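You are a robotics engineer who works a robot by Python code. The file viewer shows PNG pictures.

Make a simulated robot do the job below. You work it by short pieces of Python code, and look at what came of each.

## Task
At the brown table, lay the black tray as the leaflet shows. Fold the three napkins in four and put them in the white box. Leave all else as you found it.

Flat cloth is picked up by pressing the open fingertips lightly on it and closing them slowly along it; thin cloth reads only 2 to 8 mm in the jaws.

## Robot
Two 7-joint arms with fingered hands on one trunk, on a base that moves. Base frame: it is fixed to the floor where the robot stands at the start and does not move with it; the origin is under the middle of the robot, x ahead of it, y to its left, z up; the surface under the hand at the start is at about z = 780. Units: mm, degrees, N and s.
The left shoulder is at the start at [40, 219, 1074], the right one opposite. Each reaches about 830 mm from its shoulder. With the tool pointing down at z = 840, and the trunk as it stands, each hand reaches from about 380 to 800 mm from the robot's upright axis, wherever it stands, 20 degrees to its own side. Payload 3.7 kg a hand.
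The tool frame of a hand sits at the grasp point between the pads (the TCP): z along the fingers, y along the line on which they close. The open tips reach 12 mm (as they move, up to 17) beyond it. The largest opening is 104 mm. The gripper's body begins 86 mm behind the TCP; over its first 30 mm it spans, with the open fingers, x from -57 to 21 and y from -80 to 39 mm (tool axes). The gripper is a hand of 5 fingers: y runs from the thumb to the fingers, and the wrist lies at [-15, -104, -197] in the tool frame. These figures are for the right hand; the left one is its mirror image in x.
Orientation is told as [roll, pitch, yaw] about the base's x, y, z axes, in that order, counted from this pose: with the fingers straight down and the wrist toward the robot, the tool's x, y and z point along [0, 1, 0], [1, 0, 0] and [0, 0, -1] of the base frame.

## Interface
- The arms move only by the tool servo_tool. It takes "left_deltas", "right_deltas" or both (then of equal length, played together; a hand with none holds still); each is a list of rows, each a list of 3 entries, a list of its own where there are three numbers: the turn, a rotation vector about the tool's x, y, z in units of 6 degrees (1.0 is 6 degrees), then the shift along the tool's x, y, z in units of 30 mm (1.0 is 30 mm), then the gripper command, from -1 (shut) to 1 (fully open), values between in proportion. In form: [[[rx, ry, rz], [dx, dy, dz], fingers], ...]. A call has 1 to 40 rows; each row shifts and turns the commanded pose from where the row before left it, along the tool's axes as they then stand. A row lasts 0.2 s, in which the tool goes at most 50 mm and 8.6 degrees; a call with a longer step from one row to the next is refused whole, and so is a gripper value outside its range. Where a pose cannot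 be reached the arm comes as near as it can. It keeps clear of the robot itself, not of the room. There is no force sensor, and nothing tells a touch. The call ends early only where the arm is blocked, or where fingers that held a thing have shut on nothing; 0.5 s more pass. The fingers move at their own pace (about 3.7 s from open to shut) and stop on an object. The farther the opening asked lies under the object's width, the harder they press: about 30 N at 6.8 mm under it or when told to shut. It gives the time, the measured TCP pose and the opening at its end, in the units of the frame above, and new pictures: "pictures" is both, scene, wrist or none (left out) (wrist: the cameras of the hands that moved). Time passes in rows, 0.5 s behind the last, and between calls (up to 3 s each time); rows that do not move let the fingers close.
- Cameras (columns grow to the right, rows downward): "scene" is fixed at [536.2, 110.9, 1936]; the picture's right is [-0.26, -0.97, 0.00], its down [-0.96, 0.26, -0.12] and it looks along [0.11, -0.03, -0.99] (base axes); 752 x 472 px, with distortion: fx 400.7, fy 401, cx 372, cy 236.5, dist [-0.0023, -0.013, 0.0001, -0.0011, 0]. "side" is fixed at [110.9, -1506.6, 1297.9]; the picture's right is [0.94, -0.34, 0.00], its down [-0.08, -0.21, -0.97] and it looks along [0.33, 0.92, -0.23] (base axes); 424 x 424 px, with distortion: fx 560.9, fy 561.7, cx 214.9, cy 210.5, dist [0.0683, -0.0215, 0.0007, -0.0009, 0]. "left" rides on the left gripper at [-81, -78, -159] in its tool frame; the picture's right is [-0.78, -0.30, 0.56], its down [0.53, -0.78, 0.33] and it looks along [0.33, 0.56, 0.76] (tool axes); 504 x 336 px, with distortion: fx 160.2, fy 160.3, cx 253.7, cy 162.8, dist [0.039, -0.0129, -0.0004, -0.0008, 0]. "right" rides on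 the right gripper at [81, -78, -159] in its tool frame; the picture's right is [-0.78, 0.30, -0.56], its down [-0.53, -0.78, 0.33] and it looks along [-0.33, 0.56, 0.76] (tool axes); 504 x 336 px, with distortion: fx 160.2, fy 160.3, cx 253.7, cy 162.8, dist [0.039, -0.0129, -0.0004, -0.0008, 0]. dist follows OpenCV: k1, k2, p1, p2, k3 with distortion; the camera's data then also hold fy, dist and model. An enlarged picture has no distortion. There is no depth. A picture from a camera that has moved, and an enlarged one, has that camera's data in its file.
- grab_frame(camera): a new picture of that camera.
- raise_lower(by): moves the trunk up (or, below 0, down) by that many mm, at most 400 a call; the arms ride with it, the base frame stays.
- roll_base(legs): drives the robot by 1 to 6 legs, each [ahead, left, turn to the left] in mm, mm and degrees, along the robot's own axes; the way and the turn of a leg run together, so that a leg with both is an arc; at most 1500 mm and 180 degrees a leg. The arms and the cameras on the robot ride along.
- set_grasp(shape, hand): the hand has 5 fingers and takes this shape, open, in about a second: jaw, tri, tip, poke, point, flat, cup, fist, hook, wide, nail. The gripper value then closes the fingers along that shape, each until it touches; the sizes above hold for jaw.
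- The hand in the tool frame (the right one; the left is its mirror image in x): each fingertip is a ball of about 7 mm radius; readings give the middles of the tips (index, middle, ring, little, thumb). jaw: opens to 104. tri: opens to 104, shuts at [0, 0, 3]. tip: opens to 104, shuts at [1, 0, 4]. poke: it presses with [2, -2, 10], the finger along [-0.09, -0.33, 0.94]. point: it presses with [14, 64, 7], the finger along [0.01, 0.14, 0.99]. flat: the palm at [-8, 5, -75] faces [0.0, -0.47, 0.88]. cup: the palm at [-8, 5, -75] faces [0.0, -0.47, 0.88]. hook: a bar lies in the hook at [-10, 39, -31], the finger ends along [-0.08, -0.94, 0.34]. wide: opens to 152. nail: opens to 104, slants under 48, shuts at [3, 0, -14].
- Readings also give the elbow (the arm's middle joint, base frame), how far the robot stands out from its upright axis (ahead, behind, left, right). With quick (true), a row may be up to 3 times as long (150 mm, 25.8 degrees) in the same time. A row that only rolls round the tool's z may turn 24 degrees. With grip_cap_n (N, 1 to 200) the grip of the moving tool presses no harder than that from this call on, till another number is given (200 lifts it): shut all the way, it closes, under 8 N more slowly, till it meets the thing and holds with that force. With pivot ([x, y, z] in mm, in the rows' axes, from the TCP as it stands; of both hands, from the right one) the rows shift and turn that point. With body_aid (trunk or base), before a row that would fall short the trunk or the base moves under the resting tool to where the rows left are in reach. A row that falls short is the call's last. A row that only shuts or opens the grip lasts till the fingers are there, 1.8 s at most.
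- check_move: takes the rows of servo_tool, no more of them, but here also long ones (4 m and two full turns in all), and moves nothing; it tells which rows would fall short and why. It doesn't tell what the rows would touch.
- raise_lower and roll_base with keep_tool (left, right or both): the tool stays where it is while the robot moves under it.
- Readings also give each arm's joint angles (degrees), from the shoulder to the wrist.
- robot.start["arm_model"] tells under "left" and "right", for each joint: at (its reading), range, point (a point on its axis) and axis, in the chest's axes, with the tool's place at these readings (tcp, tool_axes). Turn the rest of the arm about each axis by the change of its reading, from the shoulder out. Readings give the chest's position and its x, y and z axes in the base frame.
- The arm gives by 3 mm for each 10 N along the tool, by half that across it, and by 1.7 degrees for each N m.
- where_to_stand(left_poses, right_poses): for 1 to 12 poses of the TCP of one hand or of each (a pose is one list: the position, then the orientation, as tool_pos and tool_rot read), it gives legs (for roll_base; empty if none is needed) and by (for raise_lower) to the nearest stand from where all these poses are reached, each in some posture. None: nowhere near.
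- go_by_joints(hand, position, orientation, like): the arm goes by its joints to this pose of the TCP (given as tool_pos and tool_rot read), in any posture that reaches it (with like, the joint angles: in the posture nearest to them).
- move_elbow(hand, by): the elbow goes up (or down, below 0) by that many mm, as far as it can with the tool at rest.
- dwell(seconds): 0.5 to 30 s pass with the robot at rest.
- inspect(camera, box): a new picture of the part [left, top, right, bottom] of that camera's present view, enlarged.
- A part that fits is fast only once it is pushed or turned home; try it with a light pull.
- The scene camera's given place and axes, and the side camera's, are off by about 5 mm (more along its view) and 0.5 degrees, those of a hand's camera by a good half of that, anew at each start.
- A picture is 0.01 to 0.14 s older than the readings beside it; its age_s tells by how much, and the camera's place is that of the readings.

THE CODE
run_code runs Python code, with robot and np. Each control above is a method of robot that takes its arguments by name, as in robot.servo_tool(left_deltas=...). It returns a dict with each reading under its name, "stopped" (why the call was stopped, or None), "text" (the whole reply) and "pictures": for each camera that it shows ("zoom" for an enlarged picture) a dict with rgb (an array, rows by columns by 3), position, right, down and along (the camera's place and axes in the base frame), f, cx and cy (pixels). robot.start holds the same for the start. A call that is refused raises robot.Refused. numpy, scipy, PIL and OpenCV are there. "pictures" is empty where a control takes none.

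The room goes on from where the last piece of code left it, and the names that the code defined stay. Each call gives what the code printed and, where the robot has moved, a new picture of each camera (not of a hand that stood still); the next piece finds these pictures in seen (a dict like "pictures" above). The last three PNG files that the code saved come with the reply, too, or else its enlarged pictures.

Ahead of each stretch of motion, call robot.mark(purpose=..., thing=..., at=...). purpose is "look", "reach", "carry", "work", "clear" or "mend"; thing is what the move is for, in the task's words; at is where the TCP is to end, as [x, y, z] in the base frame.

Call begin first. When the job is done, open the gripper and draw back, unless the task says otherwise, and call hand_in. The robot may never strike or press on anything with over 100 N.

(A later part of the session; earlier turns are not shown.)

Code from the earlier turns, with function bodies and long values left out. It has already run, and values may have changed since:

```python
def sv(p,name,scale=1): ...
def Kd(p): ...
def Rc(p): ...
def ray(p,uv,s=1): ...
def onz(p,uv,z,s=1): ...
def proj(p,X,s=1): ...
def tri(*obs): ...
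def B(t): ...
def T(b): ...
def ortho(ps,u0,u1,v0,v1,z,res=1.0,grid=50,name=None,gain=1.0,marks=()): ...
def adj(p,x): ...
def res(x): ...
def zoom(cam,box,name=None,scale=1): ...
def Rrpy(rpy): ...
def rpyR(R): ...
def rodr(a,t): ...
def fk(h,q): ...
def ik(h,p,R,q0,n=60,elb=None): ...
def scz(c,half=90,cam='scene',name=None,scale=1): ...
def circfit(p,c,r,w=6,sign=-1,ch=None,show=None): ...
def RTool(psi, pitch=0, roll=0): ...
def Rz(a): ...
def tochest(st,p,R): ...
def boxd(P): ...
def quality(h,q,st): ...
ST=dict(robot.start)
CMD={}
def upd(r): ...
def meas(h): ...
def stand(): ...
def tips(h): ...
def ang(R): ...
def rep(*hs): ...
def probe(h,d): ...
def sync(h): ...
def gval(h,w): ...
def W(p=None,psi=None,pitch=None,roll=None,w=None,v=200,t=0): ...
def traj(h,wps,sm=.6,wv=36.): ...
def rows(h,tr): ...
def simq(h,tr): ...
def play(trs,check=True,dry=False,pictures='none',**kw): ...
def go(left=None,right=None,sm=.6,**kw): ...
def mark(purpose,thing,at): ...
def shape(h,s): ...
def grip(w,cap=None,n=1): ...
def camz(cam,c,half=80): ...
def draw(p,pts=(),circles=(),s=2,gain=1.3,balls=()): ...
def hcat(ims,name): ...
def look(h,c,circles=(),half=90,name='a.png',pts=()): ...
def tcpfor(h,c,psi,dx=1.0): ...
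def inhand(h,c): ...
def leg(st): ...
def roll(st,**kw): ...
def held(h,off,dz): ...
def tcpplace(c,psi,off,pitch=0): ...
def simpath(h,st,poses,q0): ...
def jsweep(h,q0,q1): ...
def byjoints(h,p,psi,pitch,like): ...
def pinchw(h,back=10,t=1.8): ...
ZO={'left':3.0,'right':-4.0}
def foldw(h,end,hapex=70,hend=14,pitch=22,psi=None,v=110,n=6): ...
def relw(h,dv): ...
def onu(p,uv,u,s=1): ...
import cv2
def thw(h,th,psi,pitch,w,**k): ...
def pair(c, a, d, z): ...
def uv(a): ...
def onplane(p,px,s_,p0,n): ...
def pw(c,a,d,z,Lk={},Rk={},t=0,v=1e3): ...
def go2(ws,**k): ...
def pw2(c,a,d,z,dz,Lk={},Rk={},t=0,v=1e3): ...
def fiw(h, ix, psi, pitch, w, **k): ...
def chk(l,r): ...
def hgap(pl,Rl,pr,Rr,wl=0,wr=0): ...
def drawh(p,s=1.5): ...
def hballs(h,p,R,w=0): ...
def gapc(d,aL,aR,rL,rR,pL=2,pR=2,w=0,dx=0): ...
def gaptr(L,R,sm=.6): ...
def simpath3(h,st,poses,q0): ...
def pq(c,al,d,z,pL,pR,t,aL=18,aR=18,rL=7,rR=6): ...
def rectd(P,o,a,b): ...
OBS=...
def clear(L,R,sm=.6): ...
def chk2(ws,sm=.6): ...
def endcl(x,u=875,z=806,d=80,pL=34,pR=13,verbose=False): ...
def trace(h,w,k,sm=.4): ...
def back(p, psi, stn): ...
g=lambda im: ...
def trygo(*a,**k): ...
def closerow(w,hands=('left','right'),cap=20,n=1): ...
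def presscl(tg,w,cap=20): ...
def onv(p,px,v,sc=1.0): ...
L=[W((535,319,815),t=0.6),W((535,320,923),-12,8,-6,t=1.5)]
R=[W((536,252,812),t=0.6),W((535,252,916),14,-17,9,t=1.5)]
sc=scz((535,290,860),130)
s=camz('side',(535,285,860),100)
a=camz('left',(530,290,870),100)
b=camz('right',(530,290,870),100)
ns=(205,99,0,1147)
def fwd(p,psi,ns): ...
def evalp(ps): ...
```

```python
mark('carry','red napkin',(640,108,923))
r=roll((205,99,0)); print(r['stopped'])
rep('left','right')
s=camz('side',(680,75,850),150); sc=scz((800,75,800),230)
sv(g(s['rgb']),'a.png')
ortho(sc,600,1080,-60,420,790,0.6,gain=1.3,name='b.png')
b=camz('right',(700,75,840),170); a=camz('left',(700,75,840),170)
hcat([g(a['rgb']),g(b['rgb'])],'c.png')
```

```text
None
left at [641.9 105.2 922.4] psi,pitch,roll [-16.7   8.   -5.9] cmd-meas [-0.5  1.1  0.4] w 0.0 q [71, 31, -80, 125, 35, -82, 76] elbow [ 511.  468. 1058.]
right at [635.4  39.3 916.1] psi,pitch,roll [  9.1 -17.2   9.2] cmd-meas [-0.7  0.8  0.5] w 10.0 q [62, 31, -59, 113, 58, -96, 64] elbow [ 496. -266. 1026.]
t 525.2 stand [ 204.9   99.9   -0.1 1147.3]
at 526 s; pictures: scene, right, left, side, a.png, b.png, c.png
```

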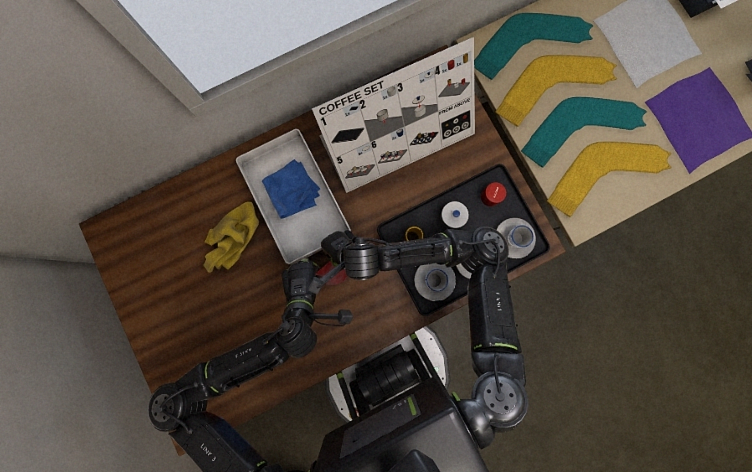

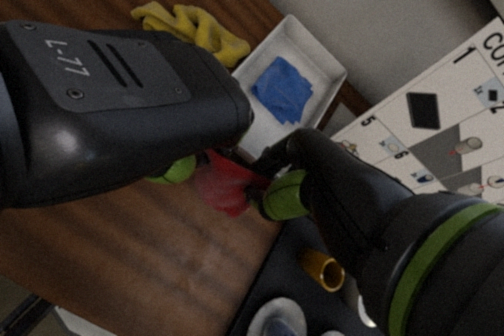

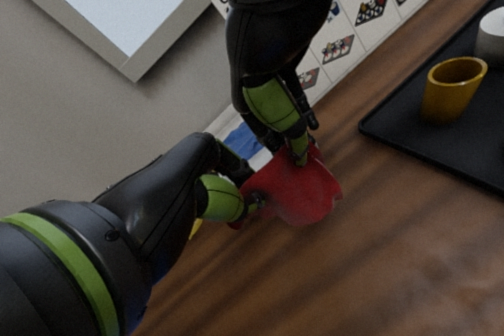

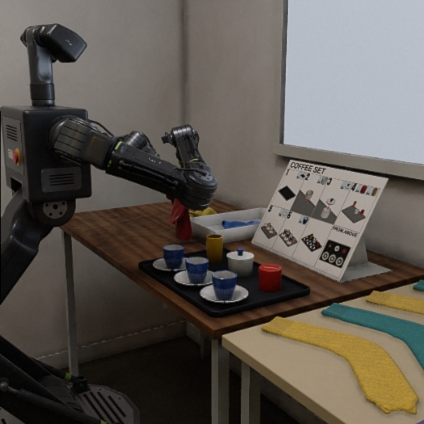

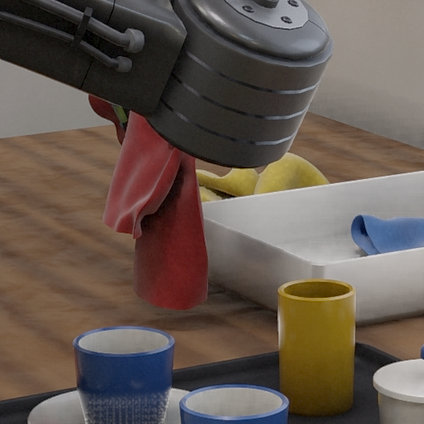

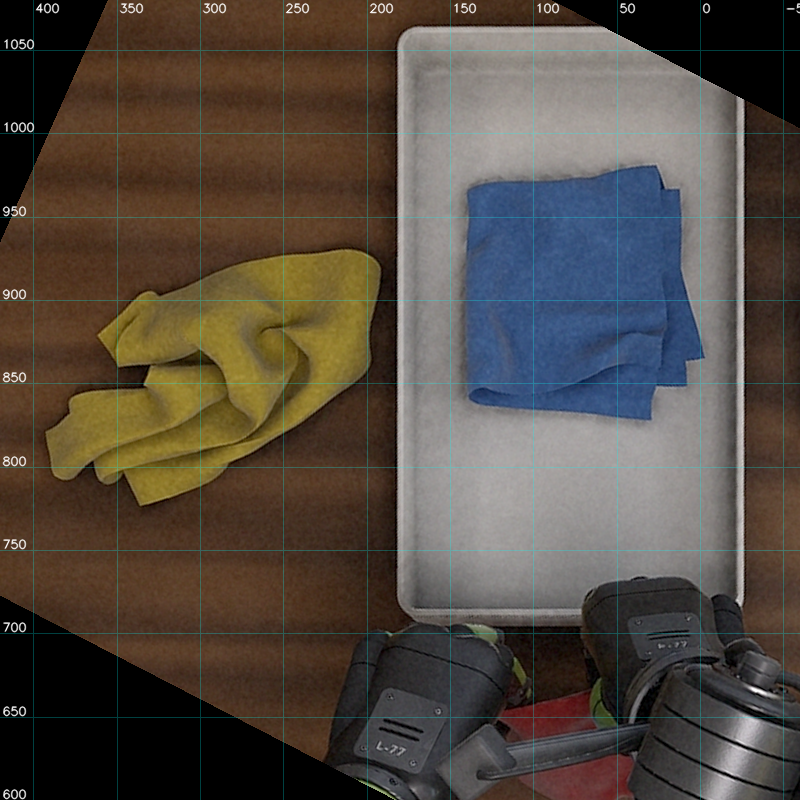

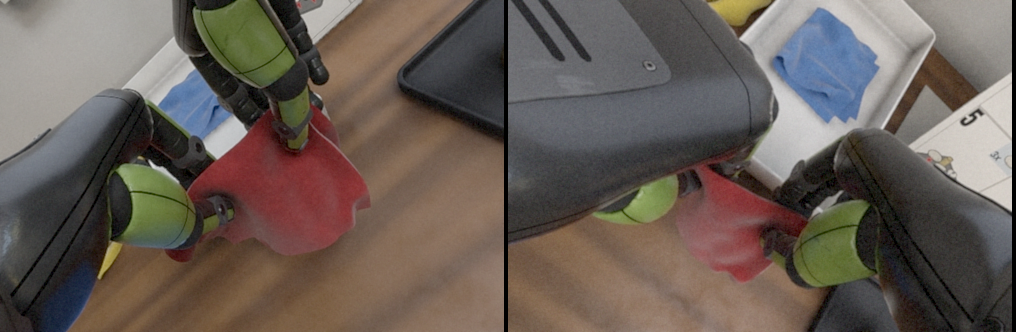

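```python
A=dict(aL=14,aR=14,rL=9,rR=6)
ws=[pq((720,75),86,68,906,8,-17,1.0,**A),pq((772,76),85,68,872,8,-17,0.8,**A),pq((808,77),85,68,848,8,-17,0.7,**A)]
chk2(ws)
mark('carry','red napkin',(845,110,812))
go2(ws)
rep('left','right')
s=camz('side',(780,75,830),130); sc=scz((790,75,800),150)
hcat([g(s['rgb']),g(sc['rgb'])],'a.png')
b=camz('right',(770,75,830),130); a=camz('left',(770,75,830),130)
hcat([g(a['rgb']),g(b['rgb'])],'c.png')
```

```text
('gap', 25.7, (13, 15), 'row', 0, 'of', 16) {'l:boxL': 21, 'r:boxR': 22}
left 16 rows; sim (array([ 69.,  24., -80.,  81.,  45., -48.,  50.]), array([  19.7,  134.5, 1044.5]), np.float64(0.3))
right 16 rows; sim (array([ 68.,  13., -64.,  61.,  54., -77.,  35.]), array([  18.9,  119.5, 1025.1]), np.float64(0.3))
every row is in reach
left 
left at [811.  110.7 850.2] psi,pitch,roll [-19.    7.9  -8.9] cmd-meas [-0.   0.2  0.8] w 0.0 q [68, 23, -79, 82, 44, -50, 50] elbow [ 522.  429. 1040.]
right at [804.9  43.8 843.9] psi,pitch,roll [  9.3 -17.    6.1] cmd-meas [ 0.1 -0.7  0.1] w 10.0 q [67, 14, -62, 63, 54, -78, 35] elbow [ 534. -178. 1034.]
t 529.8 stand [ 205.   100.     0.  1146.3]
at 530 s; pictures: scene, right, left, side, a.png, c.png
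```

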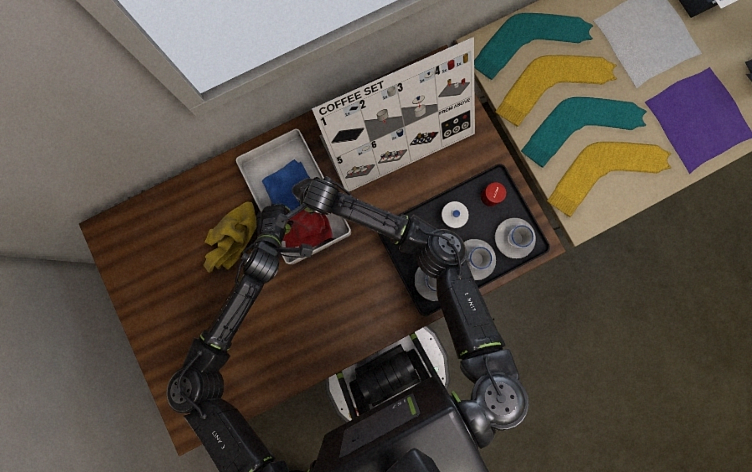

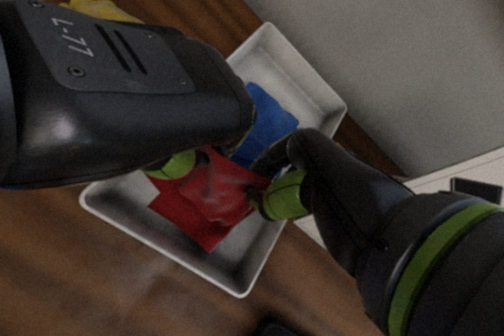

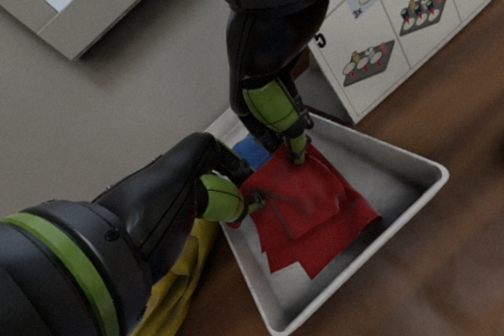

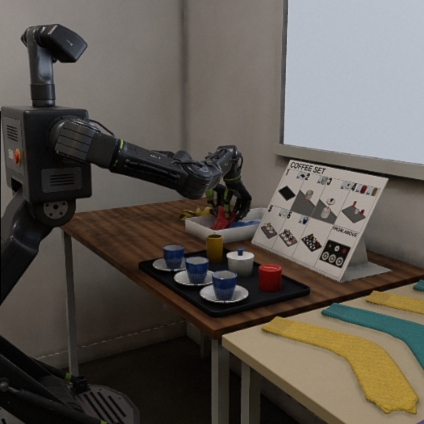

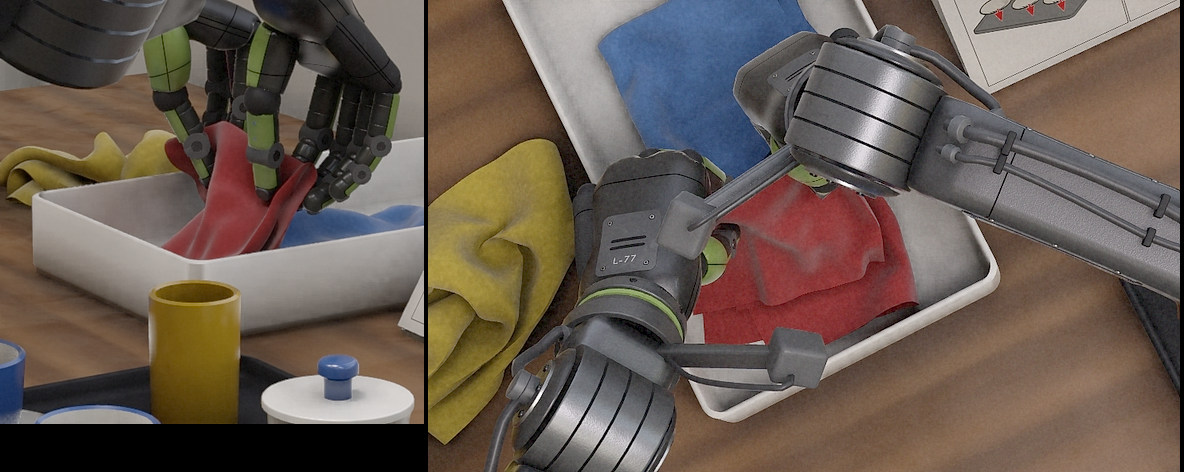

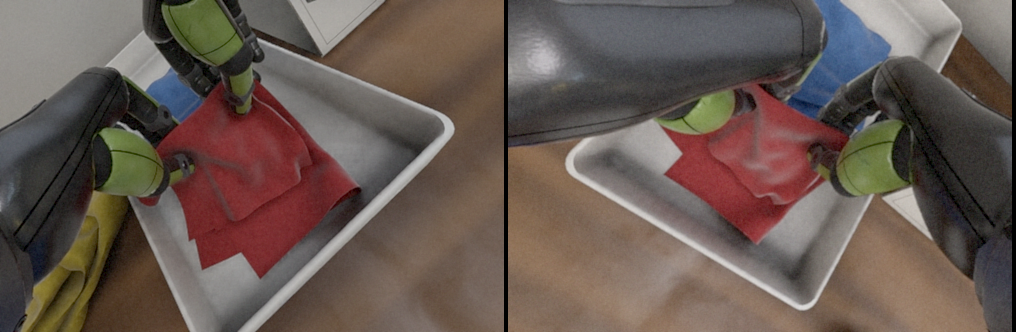

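```python
ortho(a,690,900,-40,190,787,0.3,grid=25,gain=1.5,name='a.png',marks=[x[:2] for x in tips('right')]+[x[:2] for x in tips('left')])
ortho(b,690,900,-40,190,787,0.3,grid=25,gain=1.5,name='b.png')
for n,pa,pb in (('outer corner L',(201,270),(665-508,176)),('inner corner',(261,279),(757-508,243))):
    print(n,T(tri((a,pa,1),(b,pb,1))[0]) if isinstance(tri((a,pa,1),(b,pb,1)),tuple) else T(tri((a,pa,1),(b,pb,1))))
```

```text
outer corner L [735.8 126.2 876.8]
inner corner [727.8  88.8 933.6]
at 530 s; pictures: a.png, b.png
```

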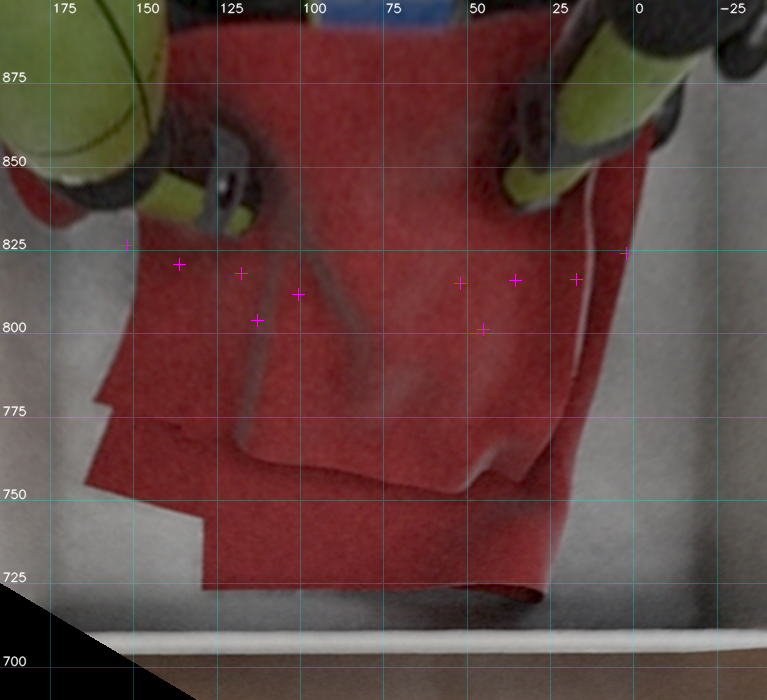

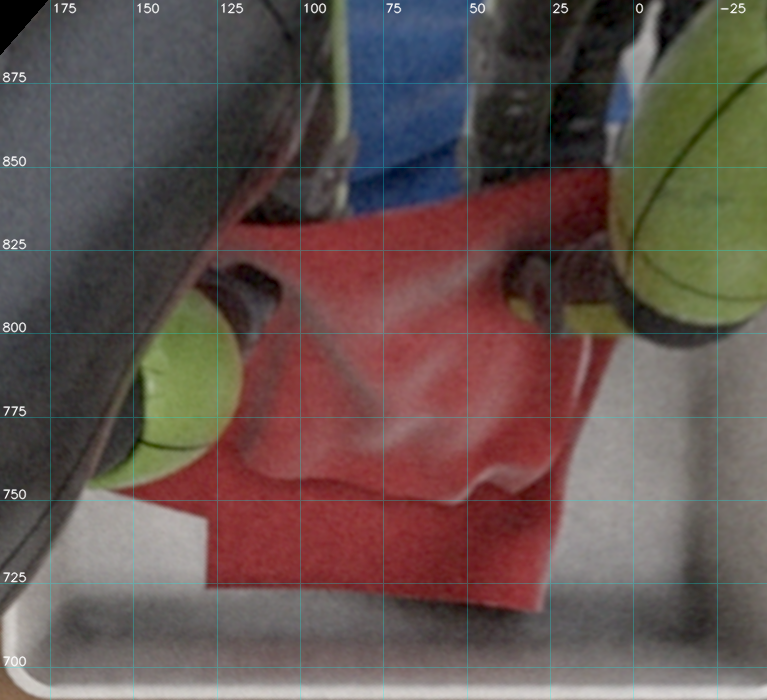

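```python
A=dict(aL=14,aR=12,rL=9,rR=6)
ws=[pq((824,74),88,68,828,6,-17,0.6,**A),pq((838,73),88,68,809,4,-19,0.6,**A)]
chk2(ws,.4)
go2(ws,sm=.4)
rep('left','right')
s=camz('side',(810,75,815),110); sc=scz((800,75,800),150)
hcat([g(s['rgb']),g(sc['rgb'])],'a.png')
b=camz('right',(790,75,810),130); a=camz('left',(790,75,810),130)
hcat([g(a['rgb']),g(b['rgb'])],'c.png')
```

```text
('gap', 25.9, (13, 15), 'row', 0, 'of', 8) {'l:boxL': 15, 'r:leaflet': 44, 'r:boxR': 10}
left 9 rows; sim (array([ 68.,  16., -80.,  66.,  49., -46.,  44.]), array([  39.4,  120.8, 1032.9]), np.float64(0.2))
right 9 rows; sim (array([ 69.,   5., -62.,  38.,  56., -70.,  22.]), array([  27.5,  105.7, 1033.7]), np.float64(0.2))
every row is in reach
left 
left at [840.  106.6 811.5] psi,pitch,roll [-16.1   4.   -9. ] cmd-meas [-0.8  0.4  0.5] w 0.0 q [68, 16, -80, 66, 49, -46, 45] elbow [ 532.  390. 1035.]
right at [837.4  39.3 805.1] psi,pitch,roll [ 10.2 -18.7   6. ] cmd-meas [-0.6 -0.3 -0.1] w 10.0 q [68, 6, -62, 41, 55, -70, 23] elbow [ 542. -134. 1040.]
t 532.0 stand [ 204.9   99.9    0.  1147.2]
at 532 s; pictures: scene, right, left, side, a.png, c.png
```

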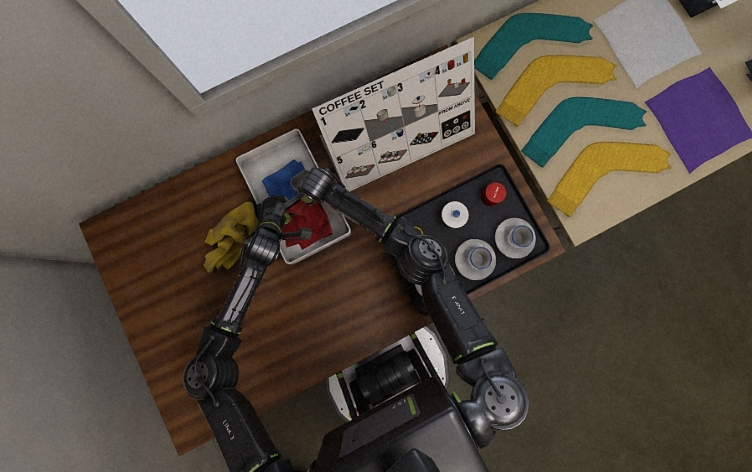

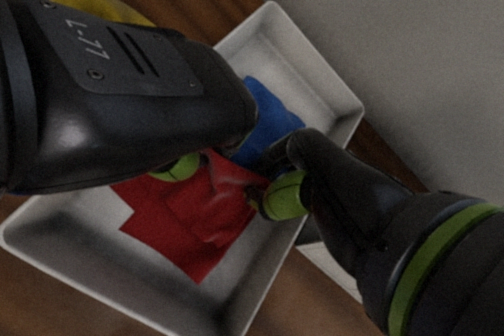

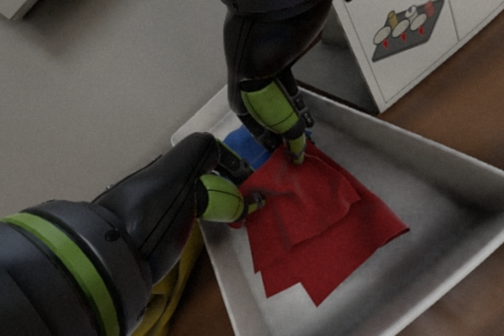

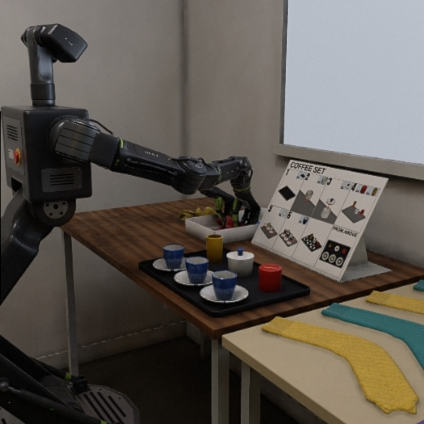

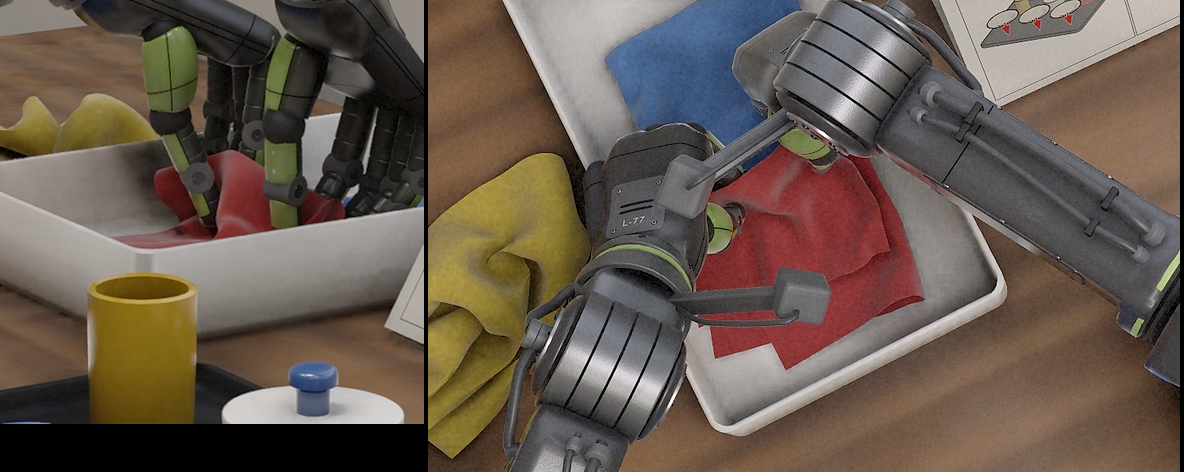

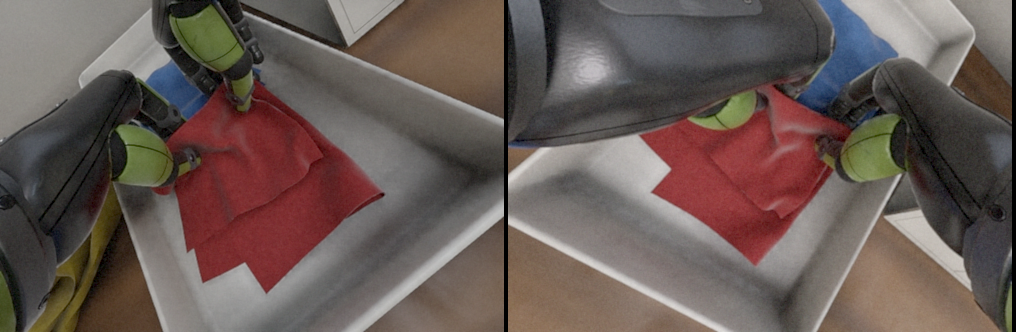

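```python
ws=[pq((848,73),88,70,815,6,-15,1.3,**A)]
for w in ws[0]: w['w']=44
print(gaptr([ws[0][0]],[ws[0][1]],.4),clear([ws[0][0]],[ws[0][1]],.4))
mark('clear','red napkin',(880,110,880))
go2(ws,sm=.4)
rep('left','right')
s=camz('side',(820,75,815),100); sc=scz((800,75,800),150)
hcat([g(s['rgb']),g(sc['rgb'])],'a.png')
b=camz('right',(810,75,810),110); a=camz('left',(810,75,810),110)
hcat([g(a['rgb']),g(b['rgb'])],'c.png')
```

```text
('gap', 21.2, (13, 16), 'row', 8, 'of', 9) {'l:boxL': 15, 'r:leaflet': 42, 'r:boxR': 10}
left at [849.4 107.6 817.4] psi,pitch,roll [-16.1   5.8  -9.1] cmd-meas [-0.2  0.4  0.6] w 43.7 q [68, 16, -80, 65, 48, -45, 44] elbow [ 532.  390. 1035.]
right at [847.9  37.7 810.7] psi,pitch,roll [ 10.  -15.2   5.8] cmd-meas [-1.1  0.4  0.3] w 42.1 q [68, 7, -62, 44, 54, -68, 24] elbow [ 541. -140. 1038.]
t 534.3 stand [ 205.   100.     0.  1147.2]
at 534 s; pictures: scene, right, left, side, a.png, c.png
```

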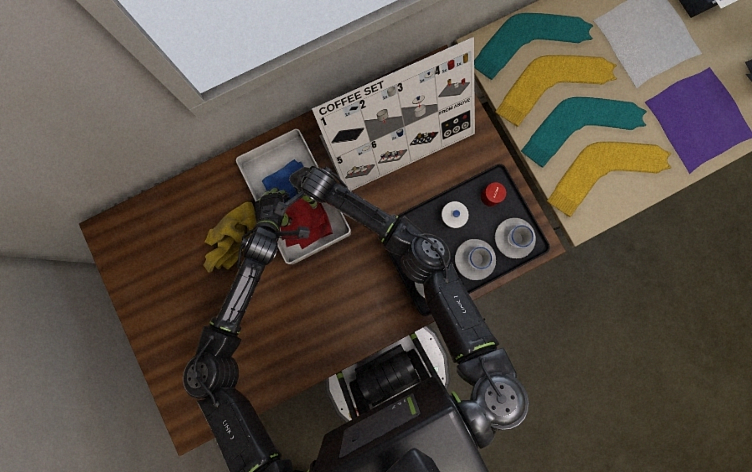

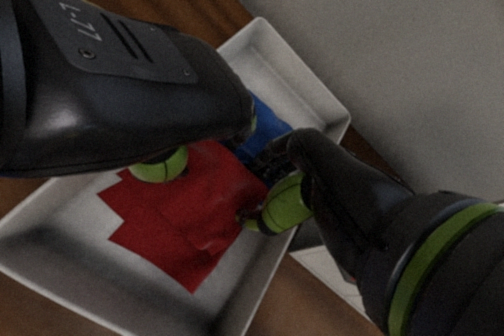

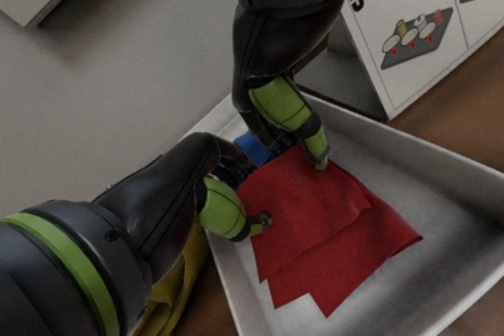

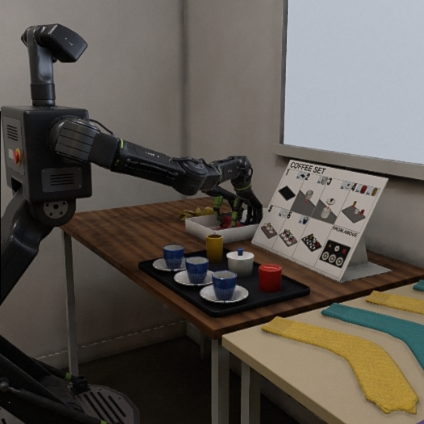

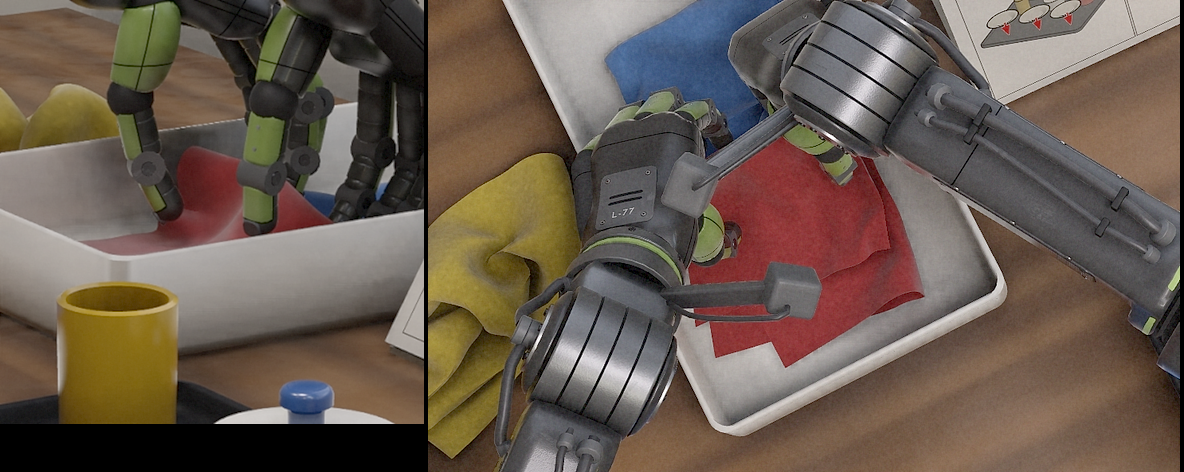

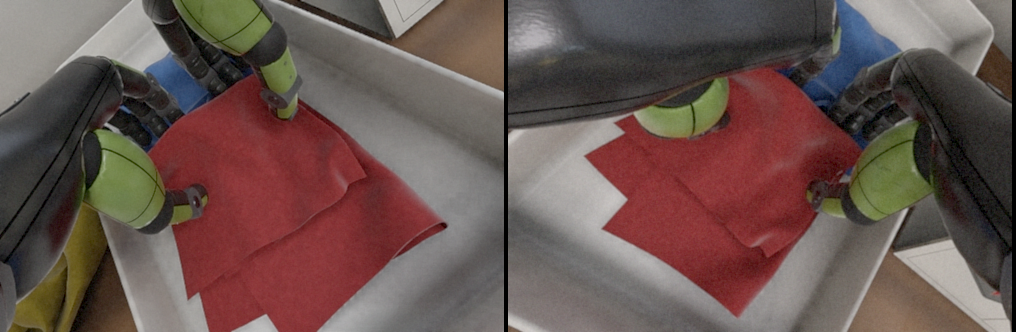

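```python
ws=[pq((868,73),88,70,826,7,-14,0.5,**A),pq((872,78),88,74,880,7,-14,0.6,**A)]
L=[w[0] for w in ws]+[W((790,330,905),-10,0,0,w=30,t=1.6)]
R=[w[1] for w in ws]+[W(t=0.3),W((690,110,905),25,-3,0,w=30,t=1.3)]
print(gaptr(L,R,.5),clear(L,R,.5))
trygo(left=L,right=R,sm=.5)
rep('left','right')
s=camz('side',(830,75,815),130); sc=scz((870,75,800),190)
sv(g(s['rgb']),'a.png')
ortho(sc,690,1060,-60,200,792,0.4,gain=1.3,name='b.png')
b=camz('right',(810,75,800),130); a=camz('left',(810,75,800),130)
hcat([g(a['rgb']),g(b['rgb'])],'c.png')
```

```text
('gap', 10.6, (0, 0), 'row', 9, 'of', 16) {'l:boxL': 20, 'r:leaflet': 41, 'r:boxR': 11}
left at [790.1 330.8 904.5] psi,pitch,roll [-10.   -0.   -0.3] cmd-meas [-0.1 -0.8  0.5] w 31.3 q [76, 49, -78, 93, 59, -61, 39] elbow [ 459.  548. 1098.]
right at [690.5 109.7 905.4] psi,pitch,roll [24.8 -3.1 -0.1] cmd-meas [-0.5  0.3 -0.4] w 30.8 q [66, 21, -68, 104, 45, -85, 49] elbow [ 524. -213. 1031.]
t 538.6 stand [ 205.   100.     0.  1146.9]
at 539 s; pictures: scene, right, left, side, a.png, b.png, c.png
```

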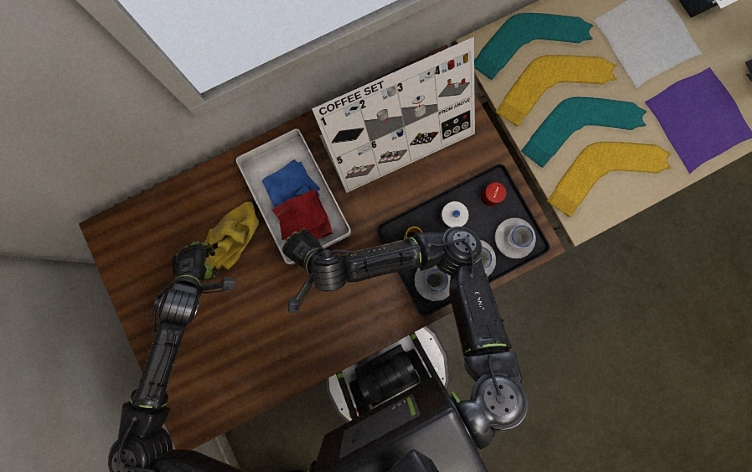

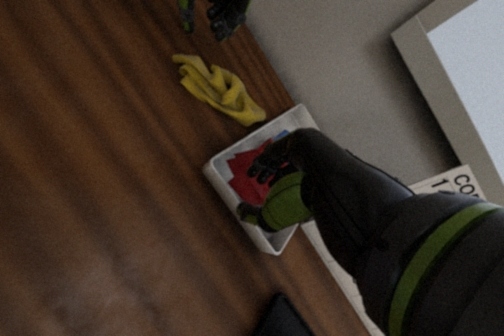

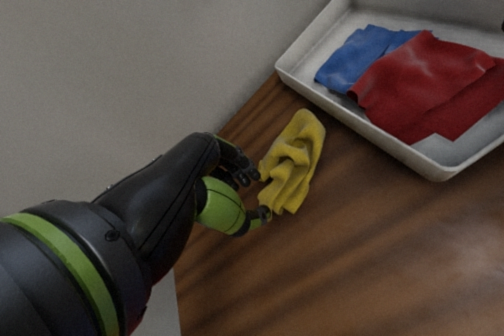

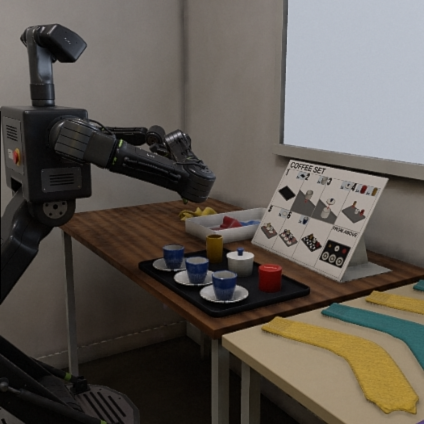

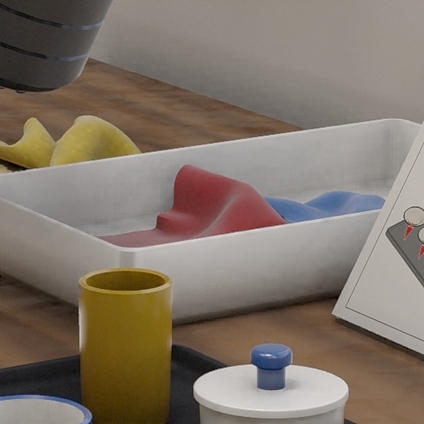

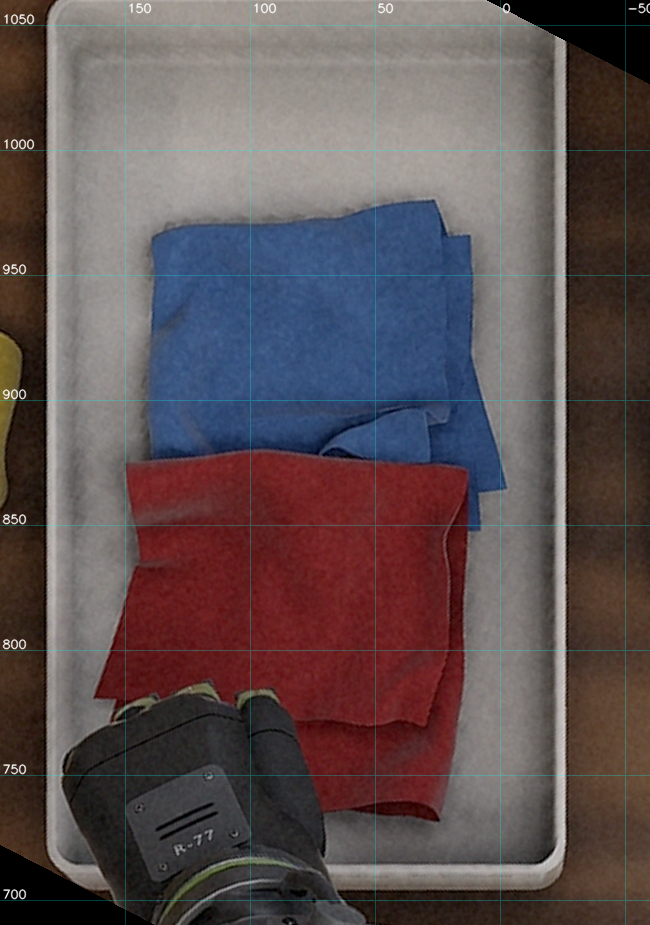

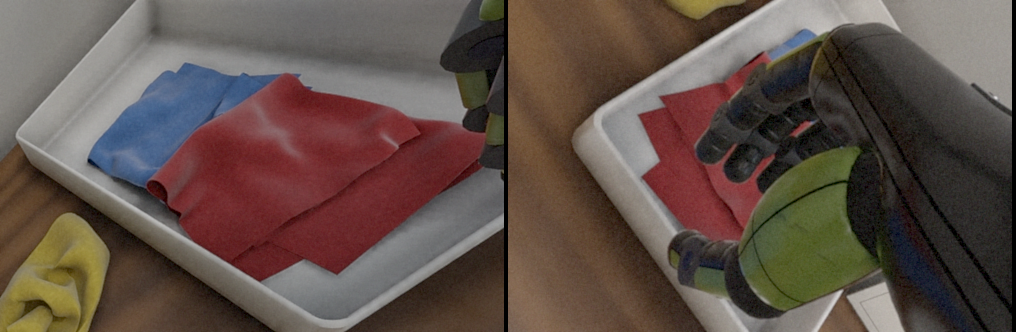

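```python
sc=scz((870,60,800),75); a=camz('left',(860,70,805),80)
ortho(sc,800,950,-20,160,797,0.2,grid=25,gain=1.5,name='a.png')
sv(cv2.resize(g(a['rgb']),None,fx=2,fy=2,interpolation=cv2.INTER_CUBIC),'b.png')
s=camz('side',(880,75,815),80); sv(cv2.resize(g(s['rgb']),None,fx=2,fy=2,interpolation=cv2.INTER_CUBIC),'c.png')
```

```text
at 539 s; pictures: a.png, b.png, c.png
```

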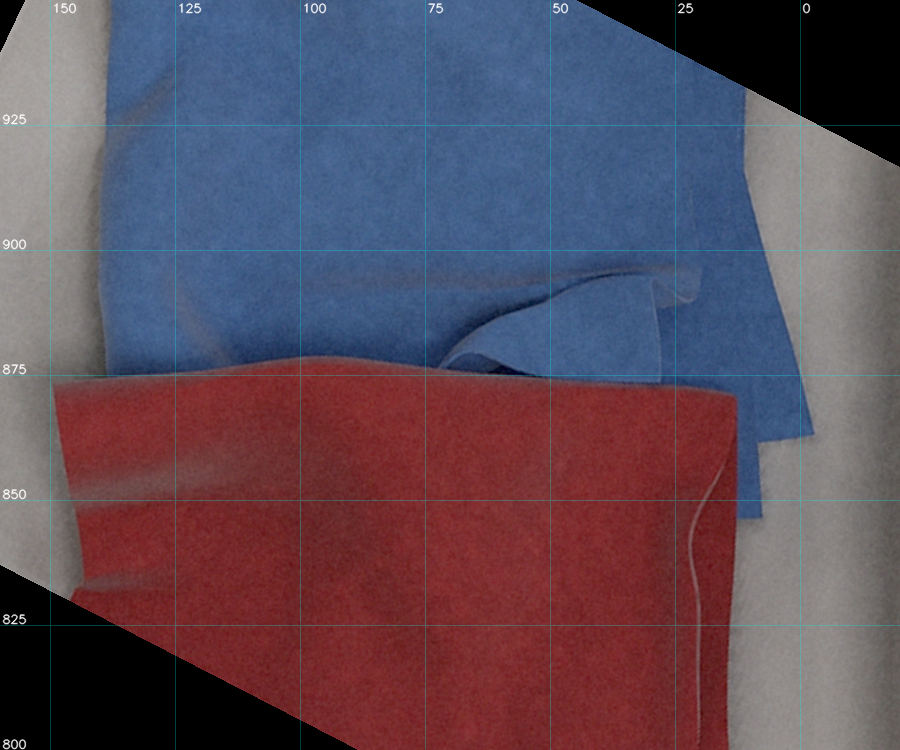

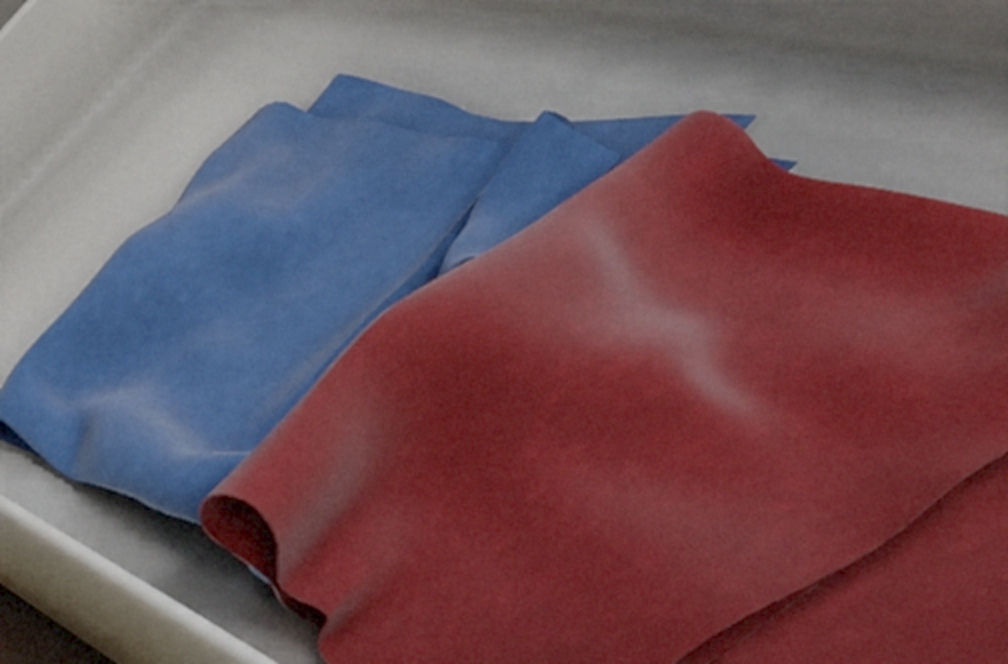

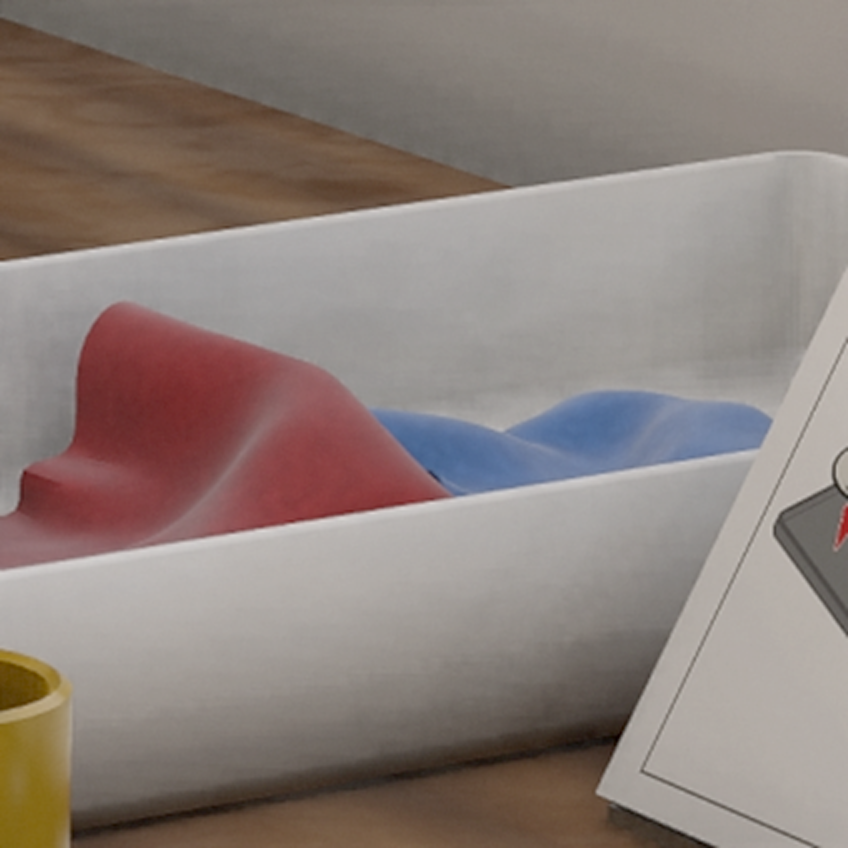

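```python
def t3(*a):
    r=tri(*a); 
    return (T(r[0]).round(1),r[1]) if isinstance(r,tuple) else T(r).round(1)
a=camz('left',(860,110,815),60); s=camz('side',(860,110,815),60); sc=scz((860,110,815),60)
ims=[cv2.resize(g(x['rgb']),None,fx=1.5,fy=1.5,interpolation=cv2.INTER_CUBIC) for x in (a,s,sc)]
for im,n in zip(ims,('a.png','b.png','c.png')): sv(im,n)
```

```text
at 539 s; pictures: a.png, b.png, c.png
```

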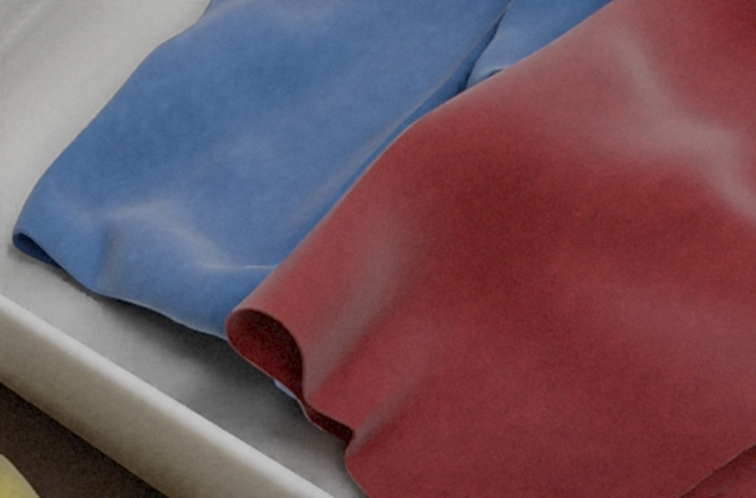

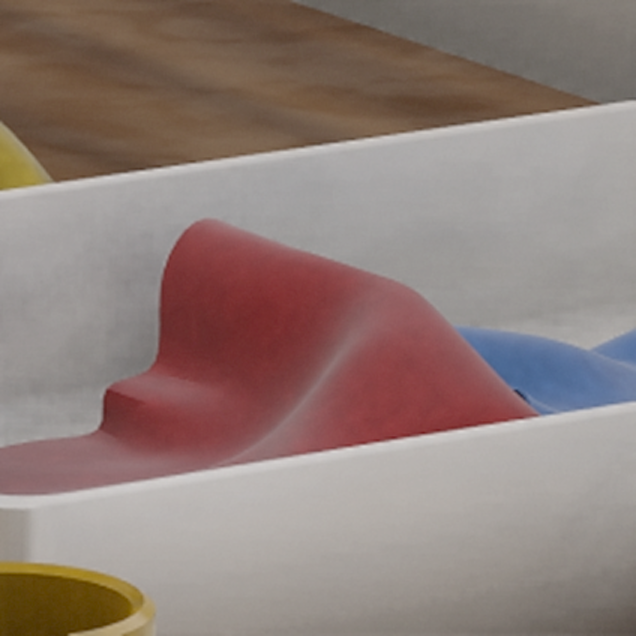

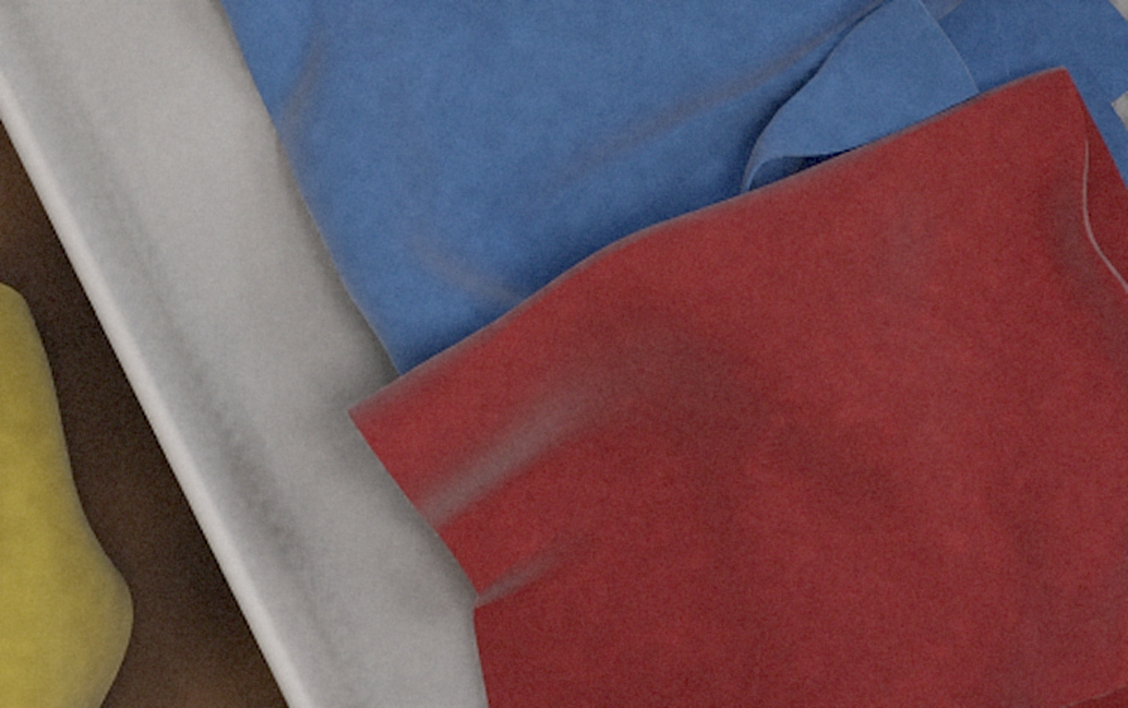

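```python
print('apex',t3((a,(250,308),1.5),(s,(208,219),1.5),(sc,(385,460),1.5)))
print('front',t3((a,(226,325),1.5),(sc,(350,412),1.5)))
print('near flank',t3((a,(302,360),1.5),(s,(160,300),1.5),(sc,(437,528),1.5)))
print('foot',t3((a,(305,400),1.5),(s,(156,365),1.5),(sc,(437,528),1.5)))
print('step',t3((a,(353,432),1.5),(s,(106,389),1.5),(sc,(478,598),1.5)))
print('knee',t3((a,(415,122),1.5),(s,(410,287),1.5),(sc,(625,255),1.5)))
st=stand()
for o in simpath3('right',st,[(690,110,905,25,-3,0),(855,125,822,15,0,0),(850,125,950,15,10,0),(700,125,1100,15,40,0),(680,100,1120,15,50,0)],ST['right_joint angles']): print('  ',o)
```

```text
apex (array([856.8, 143.3, 829.3]), [4.4, 1.6, 3.3])
front (array([865.2, 145.7, 825.2]), [0.8, 0.8])
near flank (array([845.6, 141.8, 815.5]), [4.4, 2.0, 2.9])
foot (array([846.6, 143.2, 802.1]), [2.9, 2.3, 0.8])
step (array([833.8, 142.4, 798.9]), [2.5, 1.5, 1.3])
knee (array([868.7,  91.3, 825.9]), [3.3, 2.2, 1.7])
   ([66, 20, -69, 103, 44, -84, 48], [31, 130], [524, -213, 1030], 0.1)
   ([67, 2, -70, 51, 39, -58, 36], [25, 99], [539, -112, 1030], 0.1)
   ([73, 9, -67, 72, 36, -68, 44], [32, 116], [549, -155, 1065], 0.0)
   ([74, 20, -67, 125, 11, -92, 67], [19, 134], [539, -213, 1073], 0.0)
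   ([72, 26, -69, 134, 0, -91, 70], [10, 143], [526, -242, 1066], 0.2)
at 539 s; pictures: none, as the robot has not moved
```

```python
R=[W((835,122,880),12,10,0,w=34,t=1.0),W((858,124,846),6,12,0,t=0.5),W((858,124,816),t=0.6)]
print(gaptr(None,R,.5),clear(None,R,.5))
mark('mend','red napkin',(858,124,816))
trygo(right=R,sm=.5,grip_cap_n=12)
rep('right'); print(tips('right'))
a=camz('left',(860,120,815),60); s=camz('side',(860,120,820),60); b=camz('right',(860,124,815),50)
hcat([g(a['rgb']),g(b['rgb']),g(s['rgb'])],'a.png')
```

```text
('gap', 51.2, (0, 0), 'row', 5, 'of', 13) {'r:boxL': 29}
right at [858.6 123.4 816. ] psi,pitch,roll [ 6.1 11.9 -0.3] cmd-meas [-0.6  0.6  0. ] w 33.5 q [61, 6, -71, 63, 18, -59, 58] elbow [ 526. -130. 1001.]
t 541.6 stand [ 205.   100.     0.  1147.4]
[[881.1 131.6 816.4]
 [884.2 114.6 817.1]
 [884.7  98.2 820.5]
 [885.9  83.2 832.8]
 [834.9 121.  808.1]]
at 542 s; pictures: scene, right, side, a.png
```

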